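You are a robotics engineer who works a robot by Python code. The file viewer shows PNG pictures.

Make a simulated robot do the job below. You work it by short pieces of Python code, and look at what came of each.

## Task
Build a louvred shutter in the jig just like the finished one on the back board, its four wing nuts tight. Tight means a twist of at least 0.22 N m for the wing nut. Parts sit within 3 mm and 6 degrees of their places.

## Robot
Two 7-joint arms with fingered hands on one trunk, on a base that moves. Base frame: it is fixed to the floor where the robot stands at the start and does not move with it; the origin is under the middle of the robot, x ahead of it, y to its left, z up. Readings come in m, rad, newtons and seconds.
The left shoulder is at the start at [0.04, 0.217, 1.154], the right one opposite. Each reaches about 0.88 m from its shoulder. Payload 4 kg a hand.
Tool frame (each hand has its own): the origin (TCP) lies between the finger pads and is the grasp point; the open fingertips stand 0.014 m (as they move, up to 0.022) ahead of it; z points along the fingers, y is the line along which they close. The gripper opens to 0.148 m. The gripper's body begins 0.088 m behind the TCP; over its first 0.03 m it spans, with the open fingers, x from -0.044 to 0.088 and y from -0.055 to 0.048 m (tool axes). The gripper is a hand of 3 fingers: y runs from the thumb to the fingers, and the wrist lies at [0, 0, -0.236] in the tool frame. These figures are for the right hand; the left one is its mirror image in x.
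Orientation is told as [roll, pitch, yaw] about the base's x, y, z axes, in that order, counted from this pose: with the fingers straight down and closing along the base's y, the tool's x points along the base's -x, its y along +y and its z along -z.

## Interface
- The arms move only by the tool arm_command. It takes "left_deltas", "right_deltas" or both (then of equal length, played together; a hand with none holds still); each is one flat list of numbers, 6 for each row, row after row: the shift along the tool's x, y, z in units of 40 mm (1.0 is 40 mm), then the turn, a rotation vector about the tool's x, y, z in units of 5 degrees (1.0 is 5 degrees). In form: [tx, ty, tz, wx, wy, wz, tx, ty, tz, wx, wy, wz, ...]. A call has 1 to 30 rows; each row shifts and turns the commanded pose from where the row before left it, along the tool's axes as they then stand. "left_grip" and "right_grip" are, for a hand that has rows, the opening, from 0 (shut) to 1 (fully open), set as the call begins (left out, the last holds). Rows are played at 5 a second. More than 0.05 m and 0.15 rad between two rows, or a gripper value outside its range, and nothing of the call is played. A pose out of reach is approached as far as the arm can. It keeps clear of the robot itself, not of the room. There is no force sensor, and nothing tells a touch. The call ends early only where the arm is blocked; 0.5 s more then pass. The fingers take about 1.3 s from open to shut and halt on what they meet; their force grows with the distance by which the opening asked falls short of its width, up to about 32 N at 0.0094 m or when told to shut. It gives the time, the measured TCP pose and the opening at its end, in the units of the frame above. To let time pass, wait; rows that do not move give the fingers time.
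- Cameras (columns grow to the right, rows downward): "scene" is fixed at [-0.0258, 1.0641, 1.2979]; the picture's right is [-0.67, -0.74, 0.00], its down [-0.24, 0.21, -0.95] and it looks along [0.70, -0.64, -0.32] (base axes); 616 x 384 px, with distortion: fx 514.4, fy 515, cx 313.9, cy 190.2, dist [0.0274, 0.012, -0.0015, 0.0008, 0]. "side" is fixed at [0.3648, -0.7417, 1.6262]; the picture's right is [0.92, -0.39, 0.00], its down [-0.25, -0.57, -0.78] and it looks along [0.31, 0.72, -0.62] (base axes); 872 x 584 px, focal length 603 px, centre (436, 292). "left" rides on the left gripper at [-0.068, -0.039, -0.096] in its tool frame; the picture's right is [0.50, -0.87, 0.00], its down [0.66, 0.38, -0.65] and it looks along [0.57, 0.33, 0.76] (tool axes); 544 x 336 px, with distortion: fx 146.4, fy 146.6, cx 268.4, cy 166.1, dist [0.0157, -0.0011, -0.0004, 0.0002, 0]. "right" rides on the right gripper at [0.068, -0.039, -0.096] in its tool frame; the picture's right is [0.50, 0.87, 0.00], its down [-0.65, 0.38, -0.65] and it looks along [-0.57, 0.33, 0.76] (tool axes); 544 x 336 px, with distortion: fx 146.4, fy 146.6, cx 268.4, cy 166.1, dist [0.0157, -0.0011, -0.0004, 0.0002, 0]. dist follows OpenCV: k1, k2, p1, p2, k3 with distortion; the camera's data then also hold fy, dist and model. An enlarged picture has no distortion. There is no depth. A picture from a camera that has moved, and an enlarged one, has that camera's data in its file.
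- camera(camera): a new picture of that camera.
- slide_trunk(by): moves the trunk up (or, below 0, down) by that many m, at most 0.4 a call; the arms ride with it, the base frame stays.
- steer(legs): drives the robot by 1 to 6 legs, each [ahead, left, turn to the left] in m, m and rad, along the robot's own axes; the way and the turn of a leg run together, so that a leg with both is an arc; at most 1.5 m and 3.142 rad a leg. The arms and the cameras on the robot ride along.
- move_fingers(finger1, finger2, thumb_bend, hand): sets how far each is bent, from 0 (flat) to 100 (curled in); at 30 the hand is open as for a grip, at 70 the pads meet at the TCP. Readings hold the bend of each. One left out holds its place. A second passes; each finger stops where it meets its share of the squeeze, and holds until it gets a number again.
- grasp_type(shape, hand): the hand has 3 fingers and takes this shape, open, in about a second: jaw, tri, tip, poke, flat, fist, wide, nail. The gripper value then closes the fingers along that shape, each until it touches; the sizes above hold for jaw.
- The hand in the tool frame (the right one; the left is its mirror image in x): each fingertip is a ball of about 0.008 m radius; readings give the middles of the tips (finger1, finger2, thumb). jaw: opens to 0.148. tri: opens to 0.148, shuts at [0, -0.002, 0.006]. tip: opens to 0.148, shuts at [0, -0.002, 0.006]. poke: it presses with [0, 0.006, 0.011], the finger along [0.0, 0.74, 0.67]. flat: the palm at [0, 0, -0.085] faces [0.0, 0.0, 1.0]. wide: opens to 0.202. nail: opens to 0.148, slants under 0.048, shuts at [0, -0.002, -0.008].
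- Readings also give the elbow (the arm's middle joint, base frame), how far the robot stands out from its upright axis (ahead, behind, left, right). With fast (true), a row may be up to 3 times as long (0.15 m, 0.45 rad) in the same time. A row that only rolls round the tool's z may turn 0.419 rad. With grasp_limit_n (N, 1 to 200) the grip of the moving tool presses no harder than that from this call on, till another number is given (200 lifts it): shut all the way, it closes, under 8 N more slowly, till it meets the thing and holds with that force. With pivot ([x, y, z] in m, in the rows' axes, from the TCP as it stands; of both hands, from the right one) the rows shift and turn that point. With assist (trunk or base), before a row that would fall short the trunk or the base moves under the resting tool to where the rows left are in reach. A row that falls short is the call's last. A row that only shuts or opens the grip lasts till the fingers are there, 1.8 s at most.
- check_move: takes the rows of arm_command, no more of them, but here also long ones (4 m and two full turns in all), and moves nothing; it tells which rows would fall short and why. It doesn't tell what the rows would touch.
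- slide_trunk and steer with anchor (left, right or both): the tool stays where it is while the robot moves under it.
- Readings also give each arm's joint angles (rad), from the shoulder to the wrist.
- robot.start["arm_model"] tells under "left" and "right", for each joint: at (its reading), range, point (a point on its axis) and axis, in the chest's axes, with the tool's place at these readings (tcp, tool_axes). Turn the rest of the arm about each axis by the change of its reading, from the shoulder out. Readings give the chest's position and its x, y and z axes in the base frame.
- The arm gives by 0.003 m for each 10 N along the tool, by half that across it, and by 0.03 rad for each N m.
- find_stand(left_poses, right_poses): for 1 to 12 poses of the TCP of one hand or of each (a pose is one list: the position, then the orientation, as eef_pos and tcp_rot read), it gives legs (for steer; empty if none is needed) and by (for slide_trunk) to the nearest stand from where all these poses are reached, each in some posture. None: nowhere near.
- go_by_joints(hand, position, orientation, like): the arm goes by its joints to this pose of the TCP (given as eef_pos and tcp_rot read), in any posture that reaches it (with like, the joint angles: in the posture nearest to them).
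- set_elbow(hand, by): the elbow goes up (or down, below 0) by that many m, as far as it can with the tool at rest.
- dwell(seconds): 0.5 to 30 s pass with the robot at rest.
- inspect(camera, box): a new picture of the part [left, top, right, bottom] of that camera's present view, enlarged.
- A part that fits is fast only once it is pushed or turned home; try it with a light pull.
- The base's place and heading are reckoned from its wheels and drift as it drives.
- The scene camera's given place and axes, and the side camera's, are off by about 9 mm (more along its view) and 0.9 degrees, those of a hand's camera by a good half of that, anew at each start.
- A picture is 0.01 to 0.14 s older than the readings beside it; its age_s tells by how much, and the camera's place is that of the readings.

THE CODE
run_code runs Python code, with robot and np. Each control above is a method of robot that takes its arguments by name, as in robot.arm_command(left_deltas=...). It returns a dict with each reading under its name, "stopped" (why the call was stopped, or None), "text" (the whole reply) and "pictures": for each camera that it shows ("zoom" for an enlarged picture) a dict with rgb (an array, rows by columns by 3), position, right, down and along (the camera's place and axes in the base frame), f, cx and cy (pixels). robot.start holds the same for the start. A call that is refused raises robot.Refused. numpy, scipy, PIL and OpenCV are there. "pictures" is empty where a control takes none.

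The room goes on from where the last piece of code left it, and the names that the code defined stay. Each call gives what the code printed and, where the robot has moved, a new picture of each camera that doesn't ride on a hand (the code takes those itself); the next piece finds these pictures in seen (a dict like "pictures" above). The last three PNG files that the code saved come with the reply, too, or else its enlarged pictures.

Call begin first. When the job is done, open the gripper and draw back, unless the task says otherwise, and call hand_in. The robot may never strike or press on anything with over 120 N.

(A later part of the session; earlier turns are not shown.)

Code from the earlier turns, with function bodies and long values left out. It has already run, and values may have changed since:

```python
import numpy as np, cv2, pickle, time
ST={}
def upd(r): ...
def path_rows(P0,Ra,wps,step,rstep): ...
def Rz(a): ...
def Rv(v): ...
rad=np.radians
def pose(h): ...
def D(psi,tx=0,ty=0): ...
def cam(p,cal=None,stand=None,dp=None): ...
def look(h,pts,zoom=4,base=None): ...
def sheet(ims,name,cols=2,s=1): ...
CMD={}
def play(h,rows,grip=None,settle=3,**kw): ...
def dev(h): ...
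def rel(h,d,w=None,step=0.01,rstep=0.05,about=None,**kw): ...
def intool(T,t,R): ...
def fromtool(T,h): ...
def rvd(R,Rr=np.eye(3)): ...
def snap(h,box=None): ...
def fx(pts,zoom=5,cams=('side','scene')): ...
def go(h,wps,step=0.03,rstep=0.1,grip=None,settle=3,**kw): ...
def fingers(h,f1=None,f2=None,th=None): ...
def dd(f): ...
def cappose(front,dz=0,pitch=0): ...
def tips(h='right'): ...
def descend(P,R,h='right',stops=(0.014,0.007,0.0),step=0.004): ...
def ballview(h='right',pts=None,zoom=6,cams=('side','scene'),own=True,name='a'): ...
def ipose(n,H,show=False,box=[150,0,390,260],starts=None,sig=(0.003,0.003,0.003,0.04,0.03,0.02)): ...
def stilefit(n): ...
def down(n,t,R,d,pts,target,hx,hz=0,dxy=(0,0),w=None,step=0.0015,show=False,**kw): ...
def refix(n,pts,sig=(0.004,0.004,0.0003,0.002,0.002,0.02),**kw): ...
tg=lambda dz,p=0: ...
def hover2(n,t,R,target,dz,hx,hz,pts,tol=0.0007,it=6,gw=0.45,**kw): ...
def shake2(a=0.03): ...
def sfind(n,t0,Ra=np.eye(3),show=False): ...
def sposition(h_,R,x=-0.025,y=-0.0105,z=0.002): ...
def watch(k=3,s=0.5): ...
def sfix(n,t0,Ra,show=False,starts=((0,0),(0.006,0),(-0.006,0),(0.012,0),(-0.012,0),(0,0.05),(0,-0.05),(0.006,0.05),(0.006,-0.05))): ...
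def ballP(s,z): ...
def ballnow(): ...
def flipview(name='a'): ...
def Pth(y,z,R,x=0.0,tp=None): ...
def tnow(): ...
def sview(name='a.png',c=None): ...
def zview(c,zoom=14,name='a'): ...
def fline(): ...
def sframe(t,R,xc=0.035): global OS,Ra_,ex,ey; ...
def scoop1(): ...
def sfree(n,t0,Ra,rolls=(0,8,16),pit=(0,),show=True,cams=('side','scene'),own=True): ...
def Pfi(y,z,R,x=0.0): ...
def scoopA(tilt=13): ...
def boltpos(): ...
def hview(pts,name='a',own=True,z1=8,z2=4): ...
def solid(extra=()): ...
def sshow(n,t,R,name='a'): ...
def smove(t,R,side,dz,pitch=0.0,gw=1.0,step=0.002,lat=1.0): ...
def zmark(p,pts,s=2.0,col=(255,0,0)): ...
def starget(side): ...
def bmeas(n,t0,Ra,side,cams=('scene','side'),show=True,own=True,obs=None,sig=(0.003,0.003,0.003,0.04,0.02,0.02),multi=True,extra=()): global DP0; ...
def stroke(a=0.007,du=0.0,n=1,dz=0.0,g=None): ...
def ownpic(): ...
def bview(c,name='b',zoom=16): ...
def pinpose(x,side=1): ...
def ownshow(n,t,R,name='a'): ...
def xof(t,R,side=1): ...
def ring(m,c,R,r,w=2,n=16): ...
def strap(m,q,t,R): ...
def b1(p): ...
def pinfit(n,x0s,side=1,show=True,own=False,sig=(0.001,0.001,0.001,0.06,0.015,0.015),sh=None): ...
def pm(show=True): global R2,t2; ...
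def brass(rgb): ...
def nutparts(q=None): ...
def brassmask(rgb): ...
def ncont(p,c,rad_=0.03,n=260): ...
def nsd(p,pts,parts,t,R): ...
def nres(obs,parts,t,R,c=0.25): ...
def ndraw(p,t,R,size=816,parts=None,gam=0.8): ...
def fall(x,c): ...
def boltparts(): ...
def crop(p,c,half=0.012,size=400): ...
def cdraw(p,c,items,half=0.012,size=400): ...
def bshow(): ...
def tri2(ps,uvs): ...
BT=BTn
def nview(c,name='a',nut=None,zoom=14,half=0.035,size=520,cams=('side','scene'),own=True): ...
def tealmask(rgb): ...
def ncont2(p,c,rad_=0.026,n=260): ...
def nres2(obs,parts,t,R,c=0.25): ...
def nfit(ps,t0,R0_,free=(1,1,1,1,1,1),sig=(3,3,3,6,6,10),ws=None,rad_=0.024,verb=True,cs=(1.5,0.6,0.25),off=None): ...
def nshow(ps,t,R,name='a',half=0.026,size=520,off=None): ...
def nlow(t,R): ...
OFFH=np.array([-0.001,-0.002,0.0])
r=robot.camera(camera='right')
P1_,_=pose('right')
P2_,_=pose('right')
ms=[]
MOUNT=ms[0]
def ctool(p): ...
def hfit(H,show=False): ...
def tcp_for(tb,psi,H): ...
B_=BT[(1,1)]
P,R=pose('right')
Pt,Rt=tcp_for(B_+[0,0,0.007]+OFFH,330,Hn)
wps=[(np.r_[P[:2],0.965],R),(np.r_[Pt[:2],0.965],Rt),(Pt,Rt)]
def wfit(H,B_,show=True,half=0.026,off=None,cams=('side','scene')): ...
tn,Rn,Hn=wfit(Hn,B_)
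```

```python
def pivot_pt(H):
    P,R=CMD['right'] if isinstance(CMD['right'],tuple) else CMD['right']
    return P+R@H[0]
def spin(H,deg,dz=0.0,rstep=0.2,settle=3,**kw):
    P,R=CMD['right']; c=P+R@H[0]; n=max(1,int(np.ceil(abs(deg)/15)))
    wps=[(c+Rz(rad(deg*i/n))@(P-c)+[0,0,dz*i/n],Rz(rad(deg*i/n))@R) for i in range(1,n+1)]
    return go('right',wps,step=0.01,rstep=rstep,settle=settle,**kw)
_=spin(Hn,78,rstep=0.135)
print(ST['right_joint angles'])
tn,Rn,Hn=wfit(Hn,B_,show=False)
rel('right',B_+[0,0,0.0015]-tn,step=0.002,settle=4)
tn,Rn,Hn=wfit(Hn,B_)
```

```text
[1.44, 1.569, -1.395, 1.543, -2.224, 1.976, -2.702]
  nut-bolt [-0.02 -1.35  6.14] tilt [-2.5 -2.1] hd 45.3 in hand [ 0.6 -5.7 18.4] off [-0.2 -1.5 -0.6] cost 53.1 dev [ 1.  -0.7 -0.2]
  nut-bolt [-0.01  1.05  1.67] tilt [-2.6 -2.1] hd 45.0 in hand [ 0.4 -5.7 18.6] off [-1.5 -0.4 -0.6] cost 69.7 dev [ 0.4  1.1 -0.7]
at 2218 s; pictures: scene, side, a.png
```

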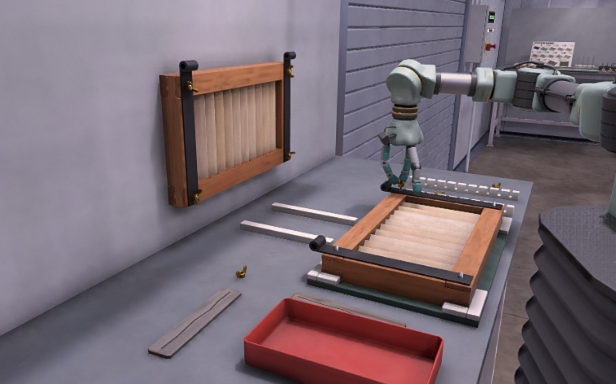

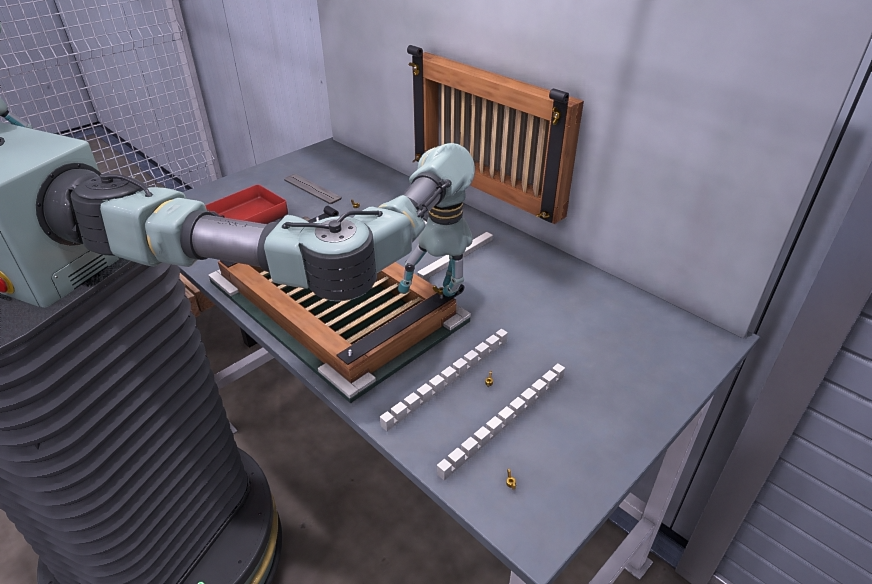

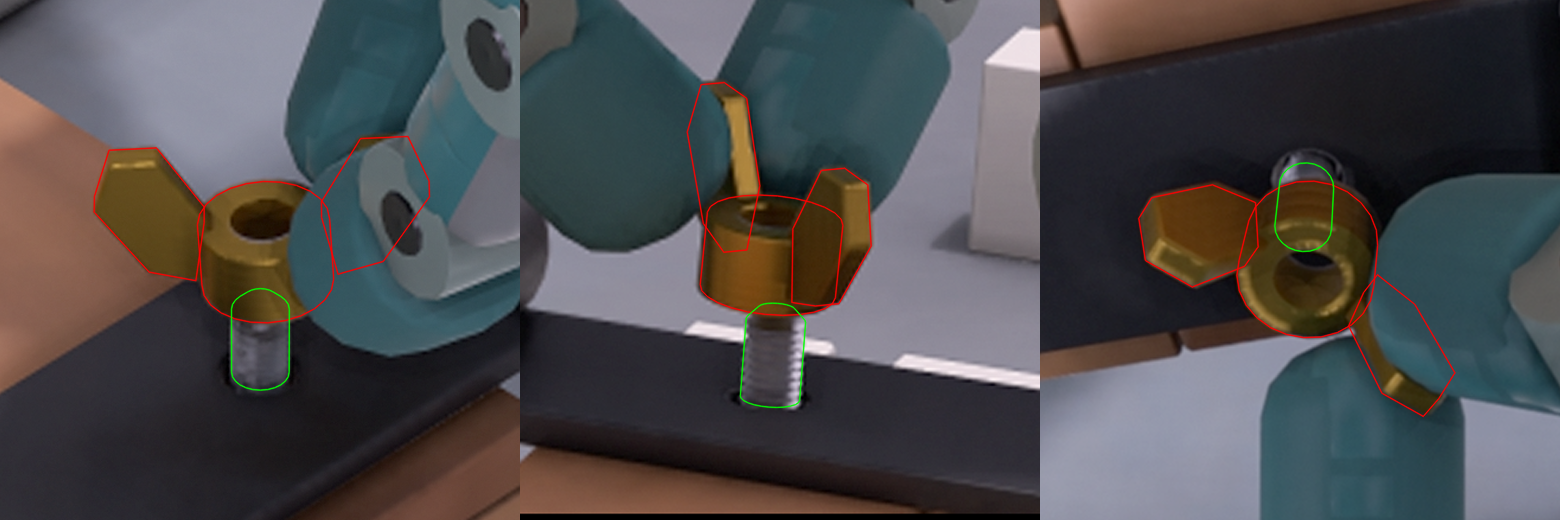

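```python
for i in range(6):
    e=tn-B_
    lat=np.linalg.norm(e[:2])
    rel('right',[-0.6*e[0]*(lat>0.0004),-0.6*e[1]*(lat>0.0004),-0.001 if (lat<0.0009 or e[2]>0.0012) else 0],step=0.001,settle=3)
    tn,Rn,Hn=wfit(Hn,B_,show=True)
    print('    tips',np.round(tips()*1000,1).tolist(), round(CMD['right'][0][2],4))
    if tn[2]-B_[2]<-0.0025: break
```

```text
nut-bolt [0.85 0.16 0.68] tilt [-2.5 -2. ] hd 45.0 in hand [ 0.5 -5.7 18.5] off [ 0.1 -0.8 -0. ] cost 70.0 dev [ 2.1 -1.   0.4]
    tips [[7.1, 4.8, 5.8], [-7.8, 4.2, 5.8], [0.3, -77.1, 7.3]] 0.9385
  nut-bolt [ 0.21 -0.08 -0.17] tilt [-2.7 -2.1] hd 44.9 in hand [ 0.6 -5.7 18.2] off [-1.2 -1.4 -0.3] cost 65.4 dev [ 2.3 -1.  -0.4]
    tips [[7.1, 4.8, 5.8], [-7.8, 4.2, 5.8], [0.3, -77.1, 7.3]] 0.9375
  nut-bolt [-0.38 -0.32 -1.01] tilt [-2.8 -2. ] hd 44.9 in hand [ 0.7 -5.8 18. ] off [-1.9 -1.9 -0.3] cost 61.1 dev [ 0.7 -1.4  0.3]
    tips [[7.1, 4.8, 5.8], [-7.8, 4.2, 5.8], [0.3, -77.1, 7.3]] 0.9365
  nut-bolt [ 0.21 -0.04 -2.63] tilt [-2.7 -2.2] hd 44.8 in hand [ 0.8 -5.8 17.9] off [-0.4 -0.8  0.4] cost 59.8 dev [ 0.9 -0.3 -0. ]
    tips [[7.1, 4.8, 5.8], [-7.8, 4.2, 5.8], [0.3, -77.1, 7.3]] 0.9355
at 2222 s; pictures: scene, side, a.png
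```

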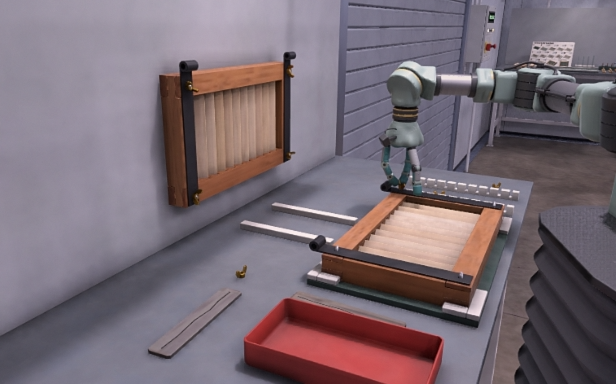

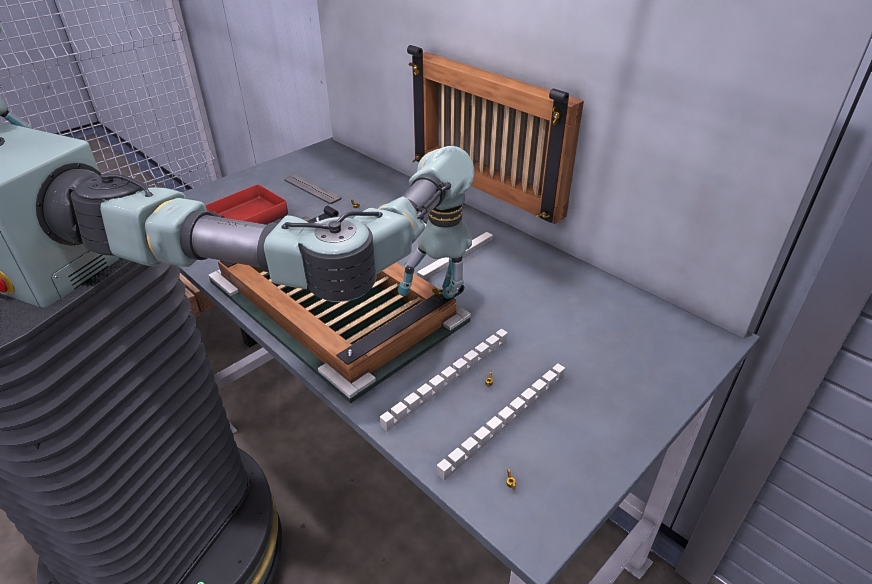

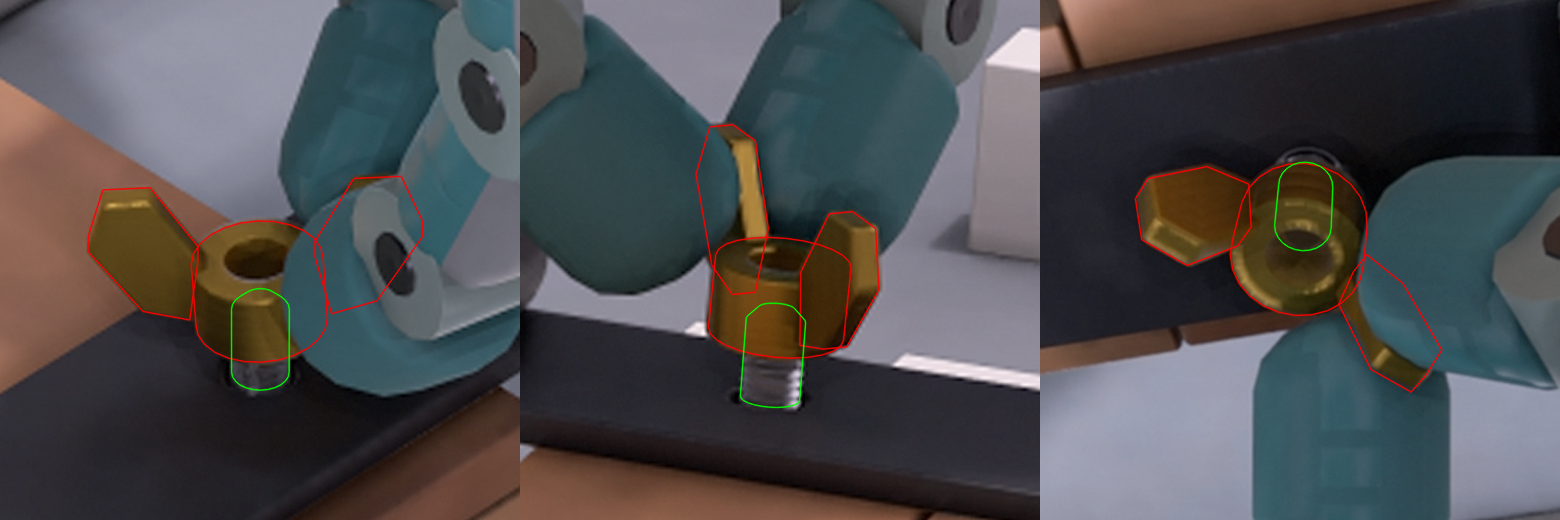

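```python
for i in range(3):
    z0=tn[2]
    rel('right',[0,0,-0.001],step=0.001,settle=3)
    tn,Rn,Hn=wfit(Hn,B_,show=True)
    print('    tips',np.round(tips()*1000,1).tolist(), round(CMD['right'][0][2],4))
    if z0-tn[2]<0.0003: break
```

```text
nut-bolt [-0.02 -0.13 -3.19] tilt [-2.6 -2.1] hd 44.8 in hand [ 0.6 -5.5 18.2] off [-0.2 -2.2  1.3] cost 57.3 dev [ 0.6 -0.4  0.5]
    tips [[7.1, 4.8, 5.8], [-7.8, 4.2, 5.8], [0.3, -77.1, 7.3]] 0.9345
  nut-bolt [-0.04 -0.2  -4.07] tilt [0.3 0.3] hd 44.8 in hand [ 0.5 -5.6 18.5] off [-0.9 -1.4 -0.1] cost 64.6 dev [ 0.2 -1.2  0.1]
    tips [[7.1, 4.8, 5.8], [-8.7, 3.8, 7.7], [0.3, -77.1, 7.3]] 0.9335
  nut-bolt [-0.07 -0.25 -4.07] tilt [0.3 0.4] hd 44.9 in hand [ 0.5 -5.6 17.9] off [-1.  -1.4 -0. ] cost 61.2 dev [ 0.2 -1.2  0.6]
    tips [[7.1, 4.8, 5.8], [-8.7, 3.8, 7.7], [0.3, -77.1, 7.3]] 0.9325
at 2225 s; pictures: scene, side, a.png
```

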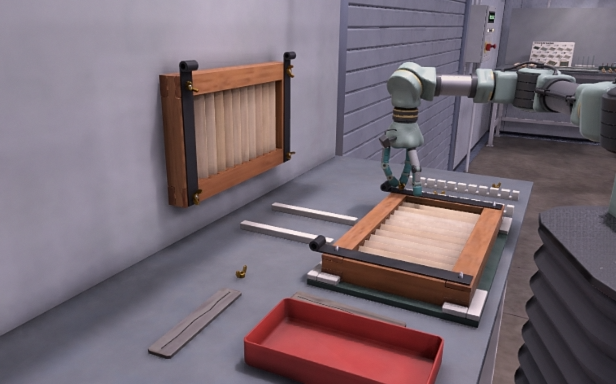

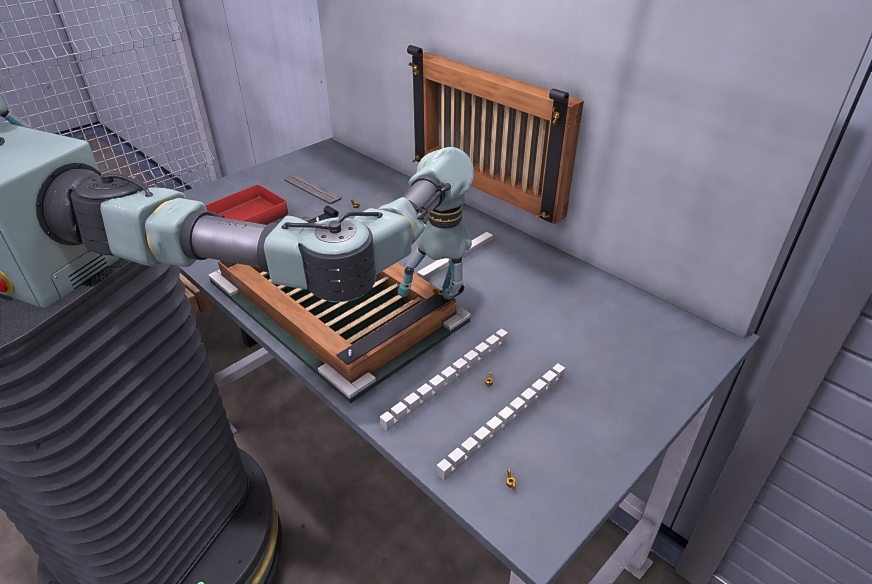

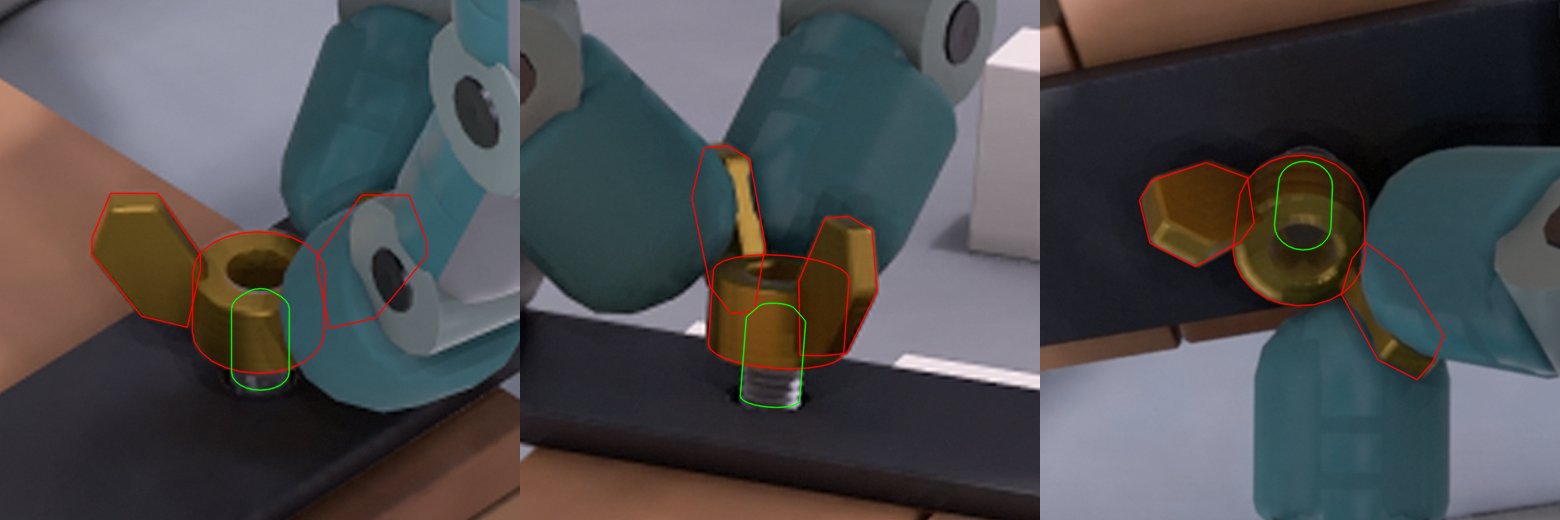

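```python
Hp=(np.array([0.0,-0.0058,0.018]),Hn[1])
_=spin(Hp,-90,dz=0.0,rstep=0.135)
tn,Rn,Hn=wfit(Hn,B_,show=True)
print(np.round(tips()*1000,1).tolist(),ST['right_joint angles'],dev('right'))
```

```text
nut-bolt [ 0.1   0.08 -4.33] tilt [ 0.  -0.4] hd 150.5 in hand [-1.2 -5.7 18. ] off [ 0.4 -1.5 -0.7] cost 60.7 dev [ 1.7 -0.6 -0.8]
[[9.0, 4.5, 7.1], [-7.2, 4.0, 5.5], [0.3, -77.1, 7.3]] [1.344, 1.59, -1.34, 1.574, -2.187, 1.911, -1.094] (array([ 1.7, -0.6, -0.8]), array([ 2.3, -3.4,  5.2]))
at 2228 s; pictures: scene, side, a.png
```

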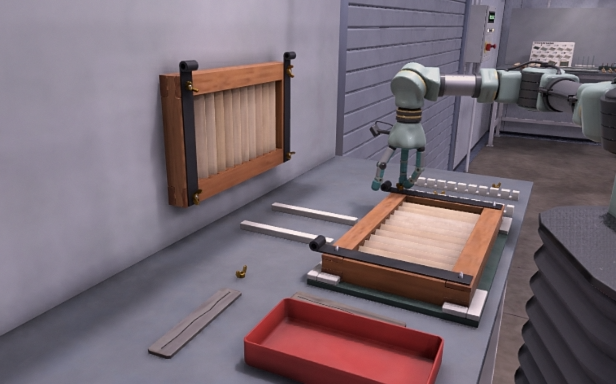

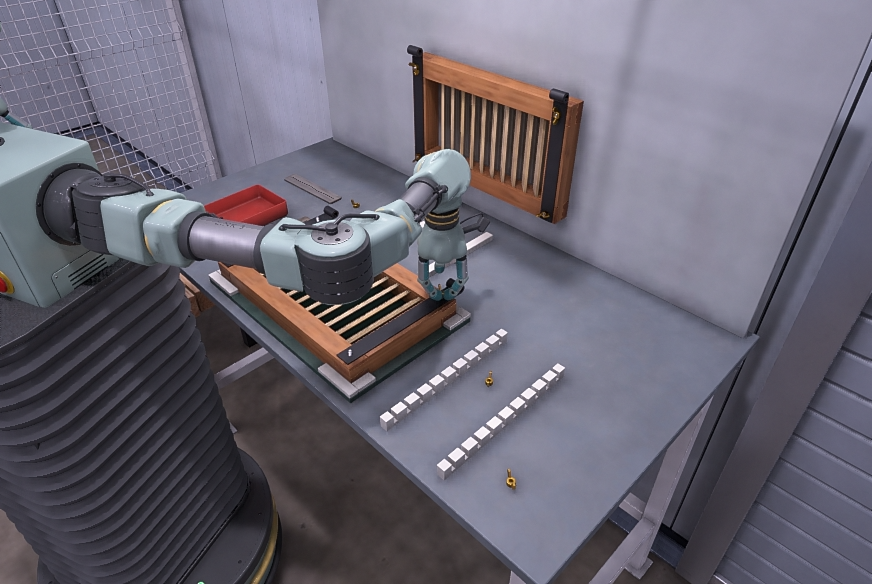

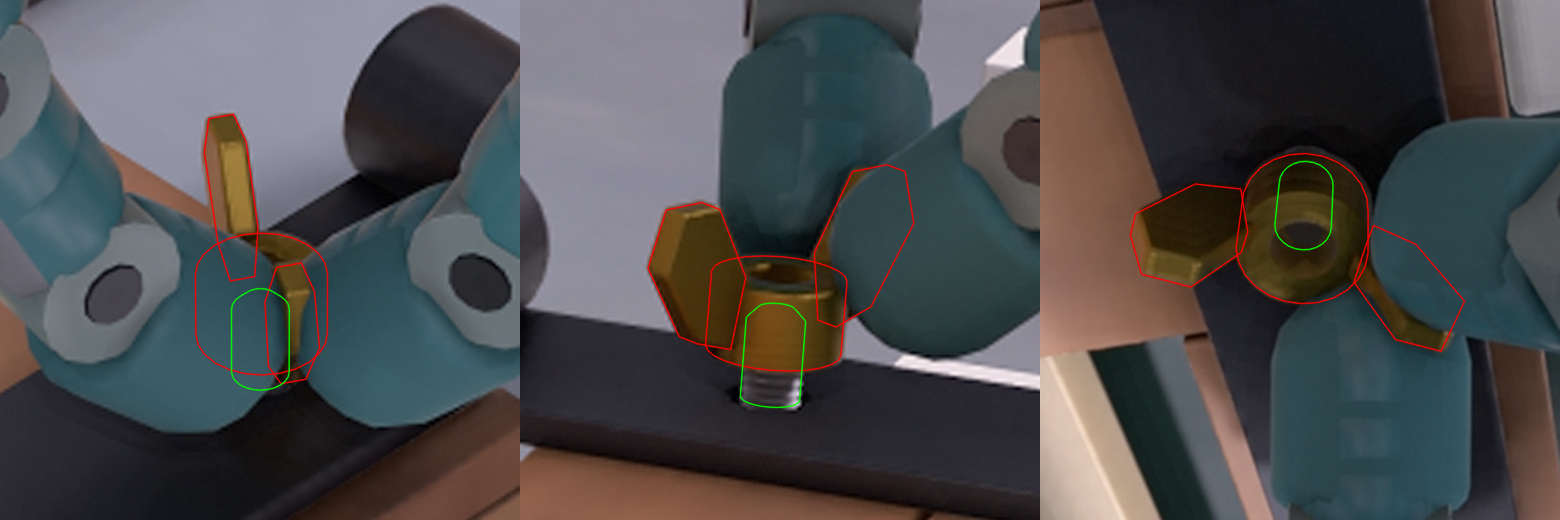

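```python
_=spin(Hp,-210,dz=-0.0002,rstep=0.135)
tn,Rn,Hn=wfit(Hn,B_,show=True)
print(np.round(tips()*1000,1).tolist(),ST['right_joint angles'],dev('right'))
```

```text
nut-bolt [-0.06 -0.09 -4.92] tilt [-0.8  0.2] hd 119.1 in hand [-0.3 -5.6 17.9] off [-0.7 -1.1 -0.5] cost 66.3 dev [-1.3  0.3 -0.1]
[[10.1, 5.2, 6.2], [-6.6, 4.6, 5.9], [0.3, -77.1, 7.3]] [1.203, 1.56, -1.189, 1.552, -2.197, 1.922, 2.58] (array([-1.3,  0.3, -0.1]), array([ 3.5,  2.2, -4.6]))
at 2234 s; pictures: scene, side, a.png
```

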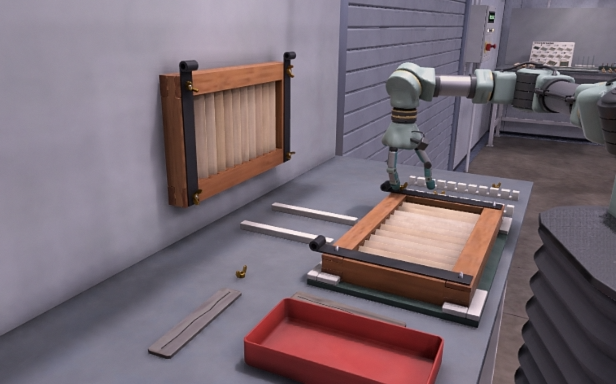

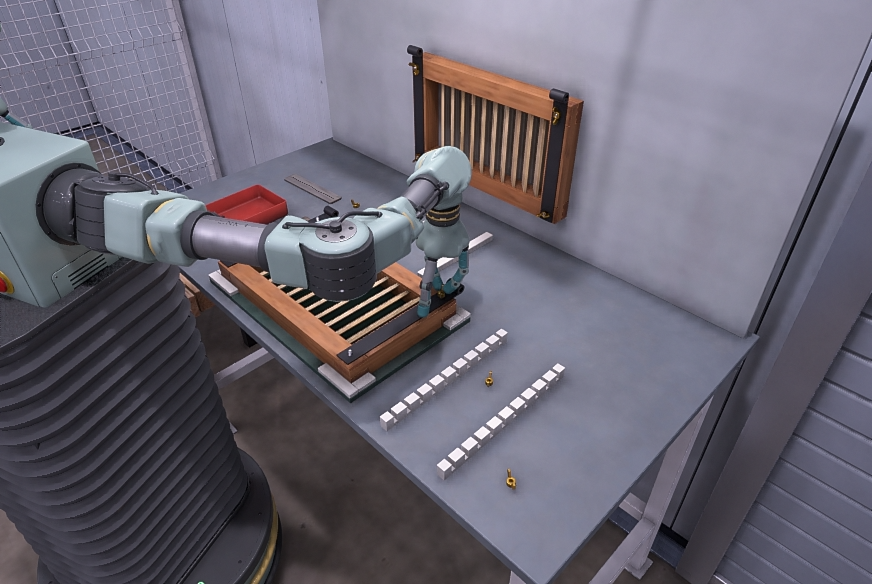

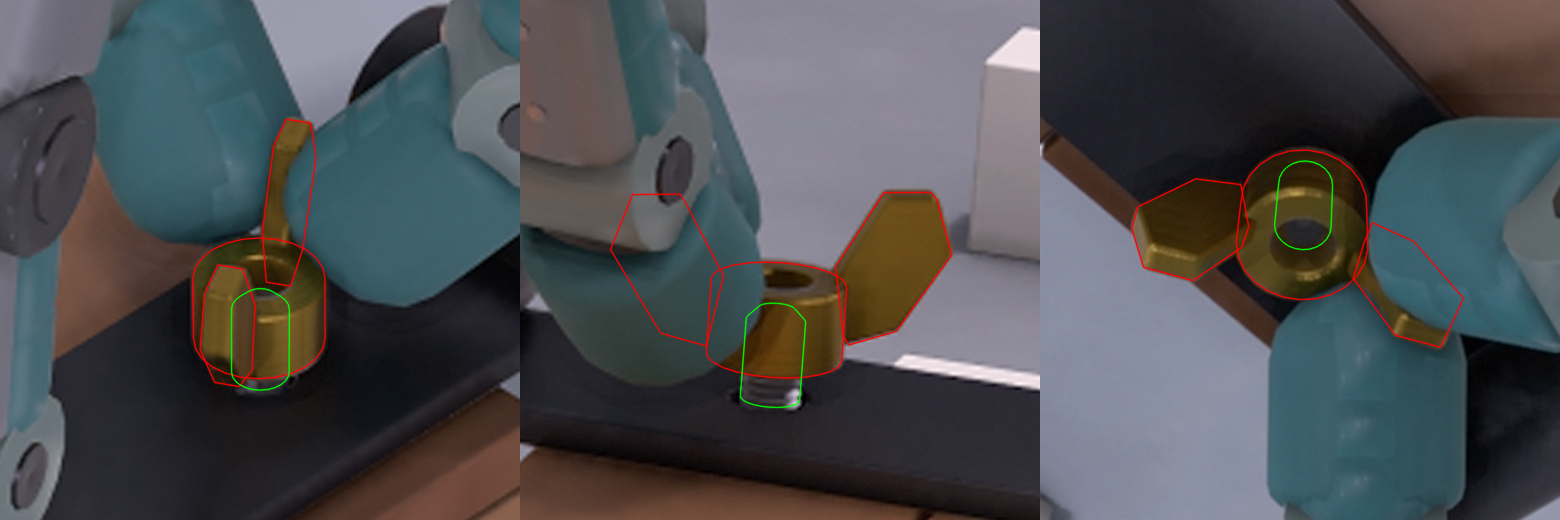

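```python
_=fingers('right',65,65,None)
rel('right',[0,0,0.024],step=0.005,settle=2,grasp_limit_n=200)
_=fingers('right',30,30,66)
print(np.round(tips()*1000,1))
def nangle(B_,hd0,z0,show=True,half=0.026,cams=('side','scene'),own=True,span=(0,),verb=True):
    # nut on its bolt: only height and heading are free (and a little side shift)
    c=B_+[0,0,z0+0.007]
    ps=[s[0] for s in fx([c],16,cams)]
    if own: ps+=look('right',[c+OFFH],zoom=5)
    res=[nfit(ps,B_+[0,0,z0],Rz(rad(hd0+d)),free=(1,1,1,0,0,1),sig=(0.7,0.7,1.5,1,1,25),off=OFFH.copy() if own else None,rad_=0.019,verb=False)+(NOFF.copy(),) for d in span]
    res.sort(key=lambda r:r[2]); t,R,c_,o=res[0]
    hd=np.degrees(np.arctan2(R[1,0],R[0,0])); hd=hd0+(hd-hd0+90)%180-90
    if verb: print('  nut-bolt',np.round((t-B_)*1000,2),'hd %.1f'%hd,'off',np.round(o*1000,1),'cost',round(c_,1),'dev',*dev('right'))
    if show: sheet([cdraw(p,B_+[0,0,0.003]+(o if p['cam']=='right' else 0),[(nutparts(),t+(o if p['cam']=='right' else 0),R,(255,0,0))],half,520) for p in ps],'a',cols=3)
    globals()['NOFF']=o
    return hd,t[2]-B_[2],t
hd,zn,tn=nangle(B_,119,-0.0049)
dd(play); dd(path_rows)
```

```text
fingers [65.0, 66.0, 33.0] [[13.9, 7.9, 6.8], [-12.0, 8.7, 6.6], [-0.1, -81.5, 6.2]]
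fingers [30.0, 32.0, 66.0] [[69.9, 40.9, 6.7], [-68.5, 39.1, 7.0], [0.0, -15.6, 6.1]]
[[ 69.9  40.9   6.7]
 [-68.5  39.1   7. ]
 [  0.  -15.6   6.1]]
  nut-bolt [-0.11 -0.07 -4.87] hd 119.7 off [-0.5 -2.5  0.2] cost 63.1 dev [-0.2 -0.2 -0.8] [ 2.9  0.9 -4.6]
play None =>r; list rows () 0 6 * settle * + =>rows; range 0 len rows () 30 () =>i; h '_deltas' + rows, i i 30 + row x =>row, row; =>x; float x () =>x; =>row; =>a; grip i 0 bool(==) float grip () a, h '_grip' + =>; upd robot arm_command () a kw () () =>r; integ CMD h rows, i i 30 + () () CMD h =>; r 'stopped' print 'STOPPED' r 'stopped' () sync h () r 'short' r 'text' print r 'text' split|self '\n' () l =>l; 'short' l l =>l; () sync h () 'short' r 'stopped' =>; r r =>x; =>row; =>l;
path_rows =>rows; wps =>w; w 0 w 1 =>Rb, P1; Rb Ra =>Rb; rows rows_between P0, Ra np array|self P1 float () Rb len w () 2 bool(>) w 2 step rstep () += =>rows; np array|self P1 float () Rb =>Ra, P0; rows
at 2238 s; pictures: scene, side, a.png
```

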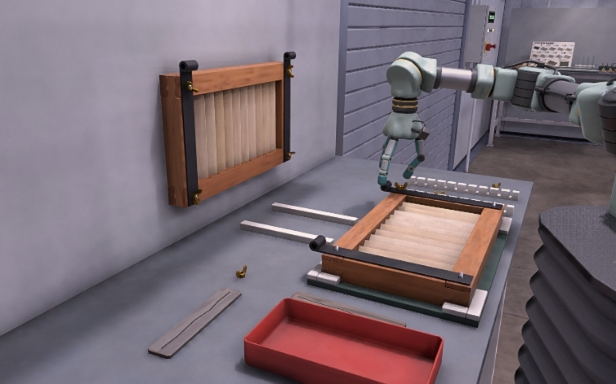

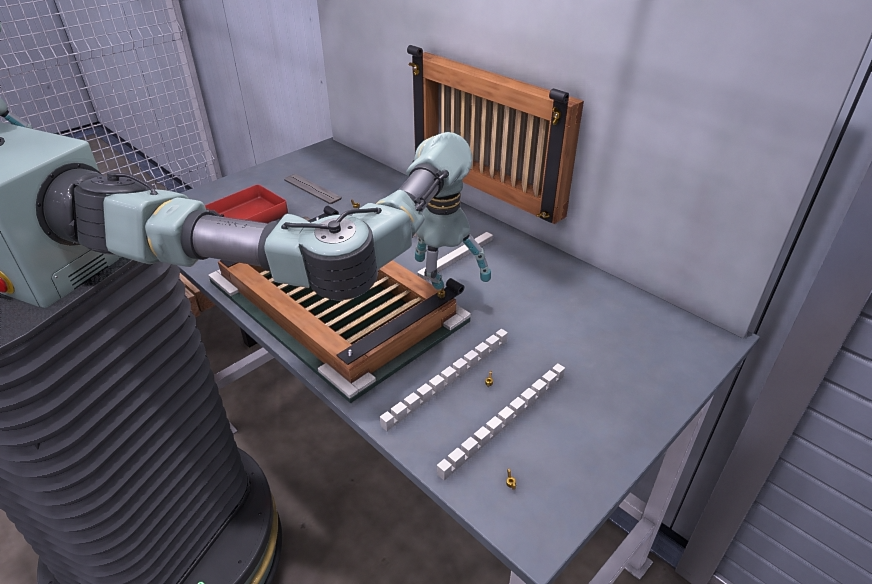

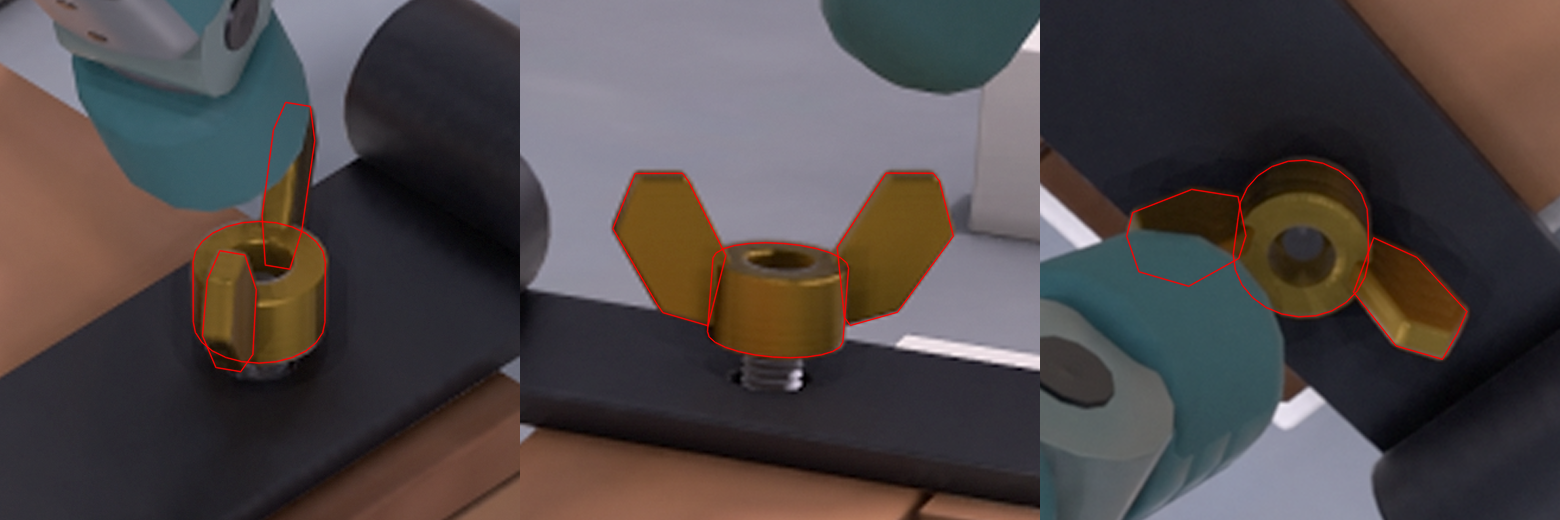

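```python
def roll(deg,per=15,settle=0,**kw):
    # deg>0: clockwise seen from above
    n=max(1,int(np.ceil(abs(deg)/per))); r=play('right',[[0,0,0,0,0,deg/n/5]]*n,settle=settle,**kw)
    if r['stopped']: raise Exception('stopped '+str(r['stopped']))
    NS['psi']-=deg; return r
NS=dict(psi=108.0,al=34.0)
OFFH=np.array([-0.0008,-0.0014,-0.0002])
def over(B_,z,psi=None,step=0.008,settle=2):
    if psi is not None and abs(psi-NS['psi'])>0.01: roll(NS['psi']-psi,per=23)
    return go('right',[(np.r_[(B_+OFFH)[:2],B_[2]+z+OFFH[2]],D(NS['psi']))],step=step,rstep=0.05,settle=settle)
HT_=0.0186
def half_turn(B_,hd,zn,amount=180,lift=True,show=False,top=400):
    pc=hd+NS['al']; pc+=180*np.floor((top-30-pc)/180)
    over(B_,zn+HT_+0.018,psi=pc+30,settle=1)
    over(B_,zn+HT_,step=0.006,settle=2)
    roll(30+amount,per=14,settle=3)
    hd2,z2,t=nangle(B_,hd-amount,zn-amount/360*0.001,show=show)
    print('     turned %.0f  lag %.0f  thumb'%(hd-hd2,(hd2-(NS['psi']-NS['al'])+90)%180-90),np.round(tips()[2]*1000,1),'psi',round(NS['psi']),'q',ST['right_joint angles'])
    if lift: roll(-8,settle=0); over(B_,z2+HT_+0.018,settle=0)
    return hd2,z2
print(rvd(CMD['right'][1]@D(108).T))
hd,zn=half_turn(B_,hd,zn,show=True)
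```

```text
[-0. -0. -0.]
  nut-bolt [ 0.08 -1.06 -5.31] hd -48.1 off [ 1.7 -2.1  1.7] cost 92.2 dev [ 1.4  0.4 -0.3] [ 3.6 -6.2  0.4]
     turned 168  lag 12  thumb [  0.6 -18.4   6.1] psi 154 q [0.976, 1.578, -0.976, 1.571, -2.187, 1.908, 1.787]
at 2249 s; pictures: scene, side, a.png
```

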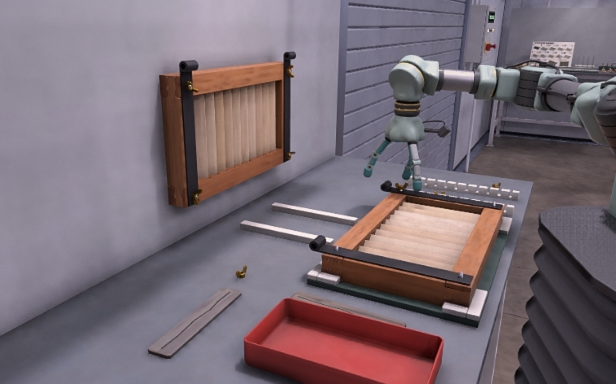

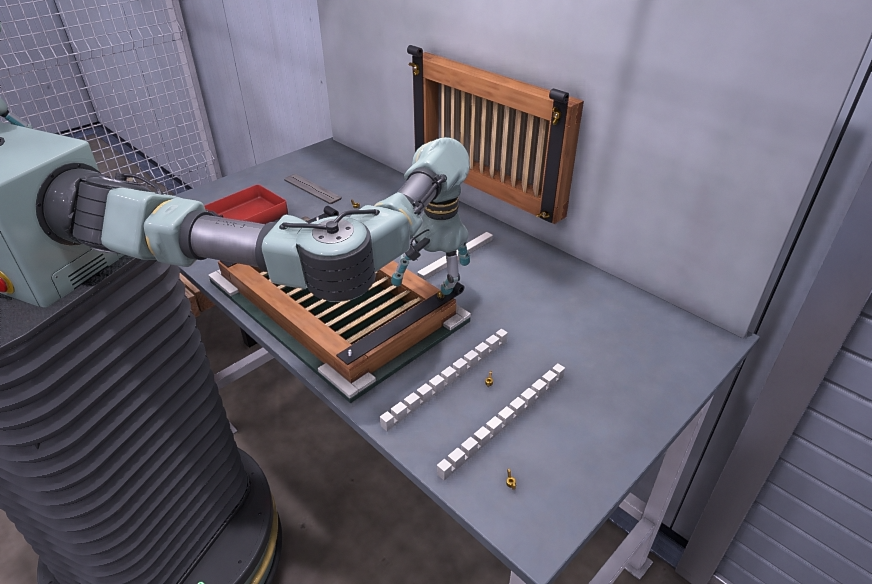

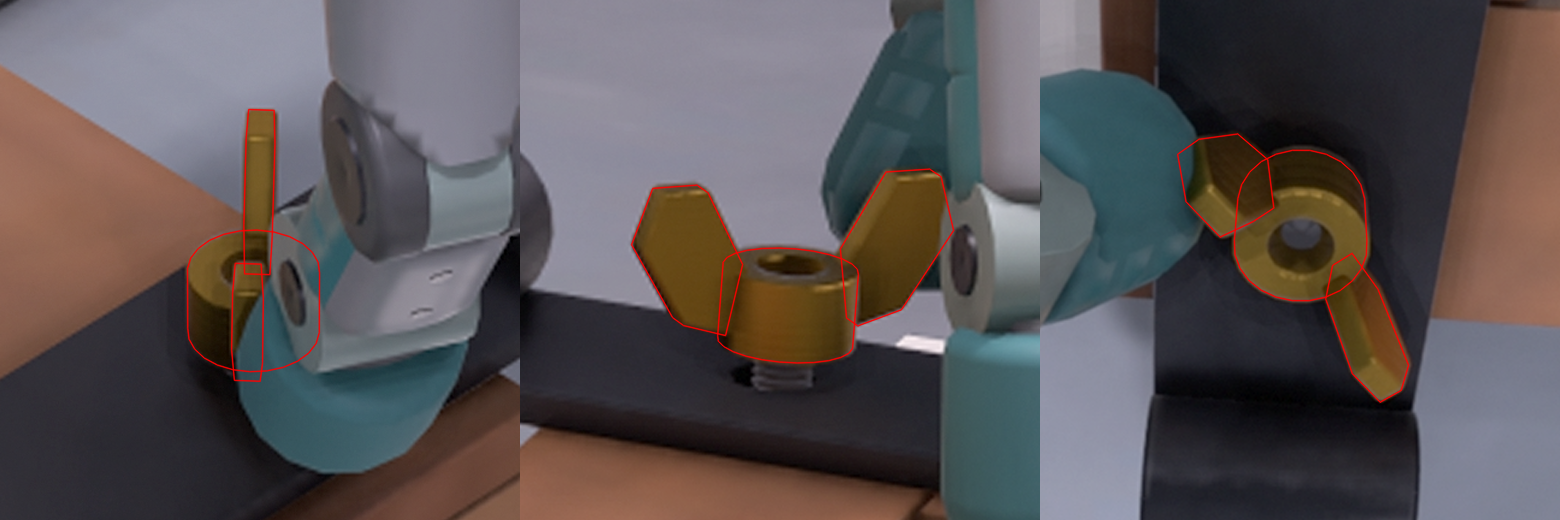

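```python
_=fingers('right',None,None,67.5)
HT_=0.019; NS['al']=30.0
for i in range(2):
    hd,zn=half_turn(B_,hd,zn,show=True)
    print('   free thumb',np.round(tips()[2]*1000,1))
```

```text
fingers [30.0, 30.0, 67.0] [[70.6, 41.1, 5.7], [-71.1, 41.5, 5.4], [0.1, -13.2, 6.3]]
  nut-bolt [ 0.02 -1.02 -5.83] hd -221.4 off [-0.9 -2.8 -0.1] cost 57.9 dev [-0.4  0.1  0.1] [1.9 2.5 0.3]
     turned 173  lag 7  thumb [ -0.2 -17.7   2.9] psi 162 q [0.787, 1.576, -0.787, 1.566, -2.18, 1.906, 1.642]
   free thumb [  0.4 -12.6   3.9]
  nut-bolt [-0.02 -1.04 -6.31] hd -393.9 off [ 0.2 -1.6 -0.2] cost 73.9 dev [ 2.9  0.9 -0. ] [ 4.7 -7.1 -5. ]
     turned 173  lag 7  thumb [ -0.1 -11.3   5. ] psi 169 q [0.66, 1.58, -0.661, 1.571, -2.185, 1.901, 1.536]
   free thumb [-0.1 -8.6  3.6]
at 2270 s; pictures: scene, side, a.png
```

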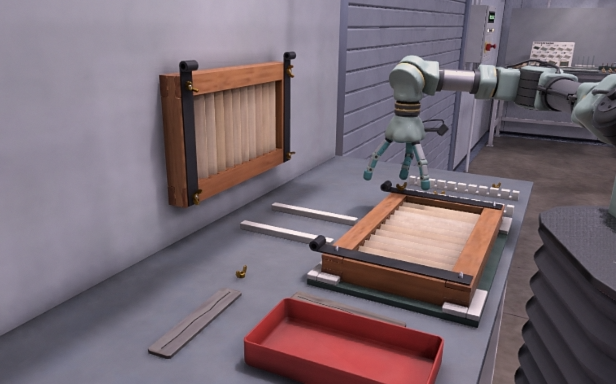

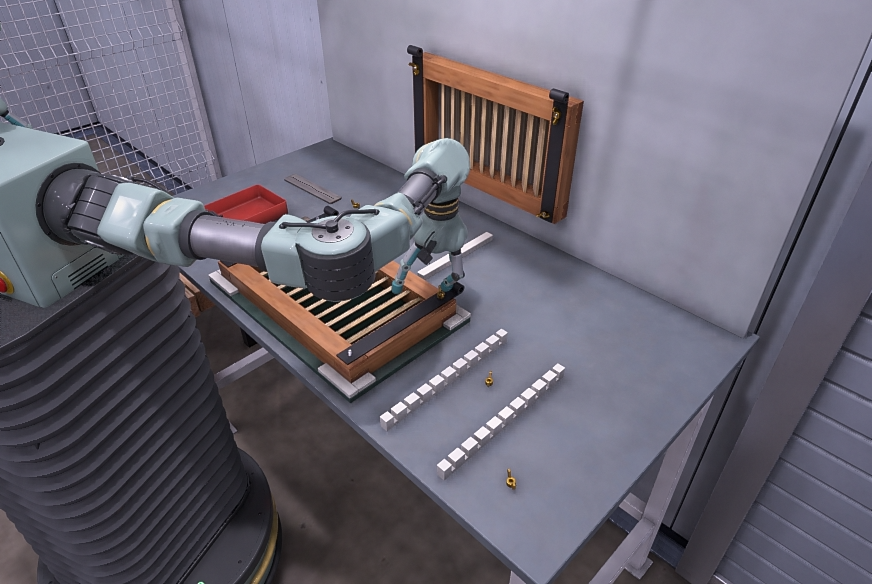

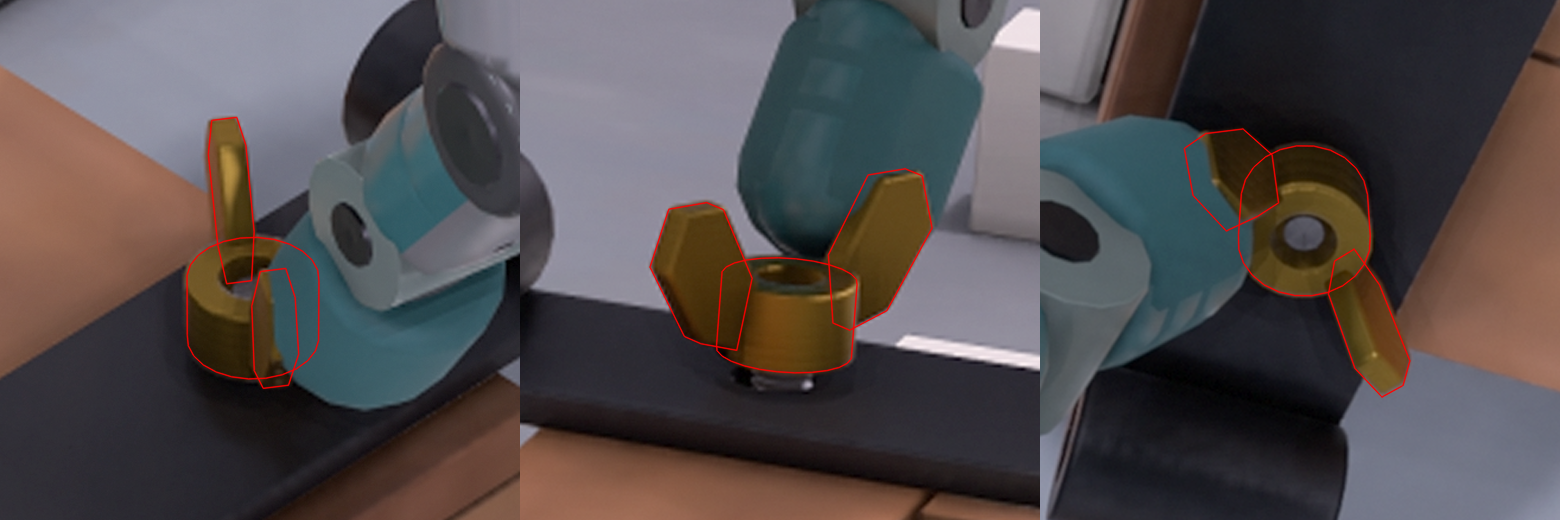

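```python
print(ST['right_bend'],np.round(tips()*1000,1))
_=fingers('right',None,None,60)
_=fingers('right',None,None,67)
hd,zn,tn=nangle(B_,hd,zn,show=True,half=0.04)
```

```text
[30.0, 30.0, 68.0] [[ 70.6  41.1   5.7]
 [-71.1  41.5   5.4]
 [ -0.1  -8.6   3.6]]
fingers [30.0, 30.0, 60.0] [[70.6, 41.1, 5.7], [-71.1, 41.5, 5.4], [0.2, -25.6, 6.1]]
fingers [30.0, 30.0, 67.0] [[70.6, 41.1, 5.7], [-71.1, 41.5, 5.4], [0.4, -14.4, 5.3]]
  nut-bolt [-0.04 -1.03 -6.31] hd -393.7 off [ 0.1 -2.7  1.1] cost 63.6 dev [ 1.3 -0.9 -0.8] [ 2.8 -3.2  2.3]
at 2271 s; pictures: scene, side, a.png
```

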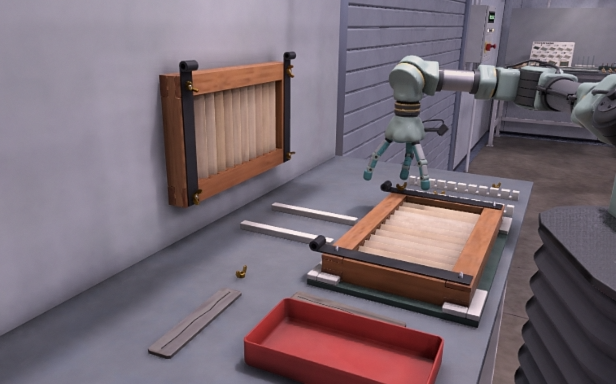

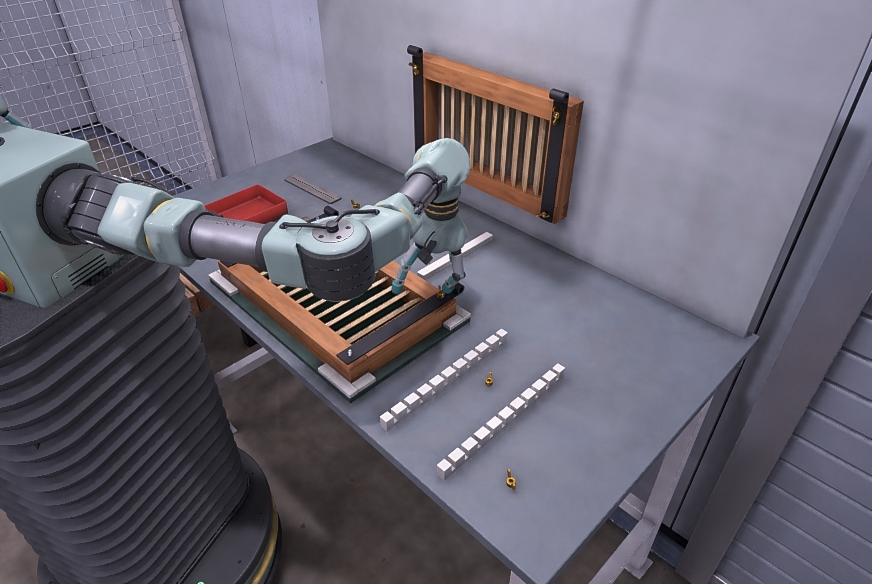

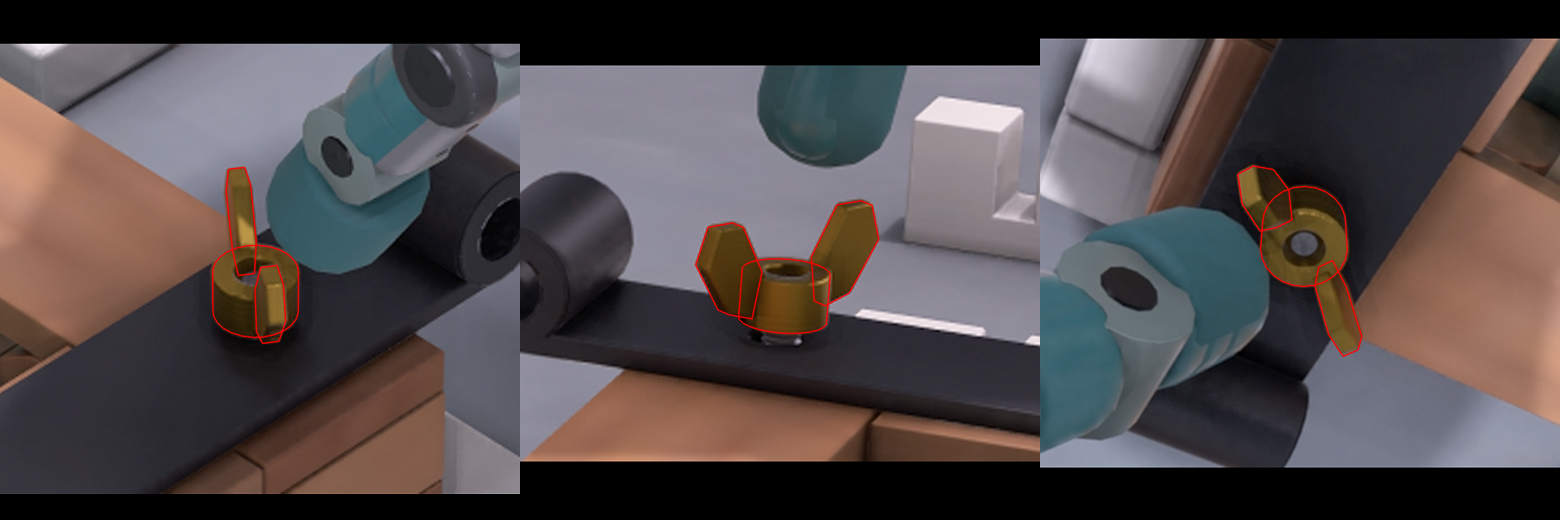

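```python
def half_turn(B_,hd,zn,amount=180,lift=True,show=False,top=400,th=67):
    pc=hd+NS['al']; pc+=180*np.floor((top-30-pc)/180)
    over(B_,zn+HT_+0.018,psi=pc+30,settle=0)
    if abs(tips()[2,1]+(0.082-(th-30)*0.00185))>0.0016 or tips()[2,2]<0.0047:
        upd(robot.move_fingers(hand='right',thumb_bend=th-5)); upd(robot.move_fingers(hand='right',thumb_bend=th))
    over(B_,zn+HT_,step=0.006,settle=2)
    t0=tips()[2]
    roll(30+amount,per=14,settle=3)
    hd2,z2,t=nangle(B_,hd-amount+5,zn-amount/360*0.001,show=show)
    B_[:2]+=0.7*(t[:2]-B_[:2])
    print('     turned %.0f  lag %.0f  thumb'%(hd-hd2,(hd2-(NS['psi']-NS['al'])+90)%180-90),np.round(t0*1000,1),np.round(tips()[2]*1000,1),'psi',round(NS['psi']),'q',ST['right_joint angles'])
    if lift: roll(-8,settle=0); over(B_,z2+HT_+0.018,settle=0)
    return hd2,z2
B_=B_.copy(); B_[:2]=tn[:2]; NS['al']=28.
for i in range(4):
    hd,zn=half_turn(B_,hd,zn,show=True)
```

```text
nut-bolt [ 0.01 -0.06 -6.84] hd -578.7 off [-0.9 -1.7  0.6] cost 78.9 dev [ 1.8 -0.1  0.2] [ 5.8 -2.6  1. ]
     turned 185  lag -5  thumb [  0.4 -14.4   5.3] [-0.4 -9.9  8.9] psi 174 q [0.581, 1.588, -0.595, 1.574, -2.164, 1.883, 1.44]
  nut-bolt [ 0.47 -0.   -7.31] hd -759.7 off [-0.9 -2.6 -0.2] cost 73.6 dev [2.3 1.2 0. ] [ 5.3 -4.1 -3.1]
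     turned 181  lag -1  thumb [  0.3 -14.1   6. ] [  0.1 -12.    8.5] psi 169 q [0.504, 1.587, -0.522, 1.574, -2.162, 1.878, 1.532]
  nut-bolt [-0.36 -0.05 -7.83] hd -941.8 off [-0.6 -1.8  0.5] cost 95.3 dev [0.8 0.  0.8] [ 1.1 -4.3 -5.6]
     turned 182  lag -2  thumb [  0.8 -13.8   5. ] [ -0.3 -11.    6.7] psi 168 q [0.433, 1.585, -0.447, 1.569, -2.169, 1.887, 1.546]
  nut-bolt [-0.01  0.06 -8.31] hd -1118.5 off [-1.2 -3.4 -0.1] cost 101.0 dev [2.2 0.8 0.6] [ 2.5 -6.8 -0.8]
     turned 177  lag 3  thumb [ -0.3 -13.7   5.8] [  0.3 -13.1   6.4] psi 166 q [0.389, 1.583, -0.405, 1.569, -2.169, 1.885, 1.58]
at 2311 s; pictures: scene, side, a.png
```

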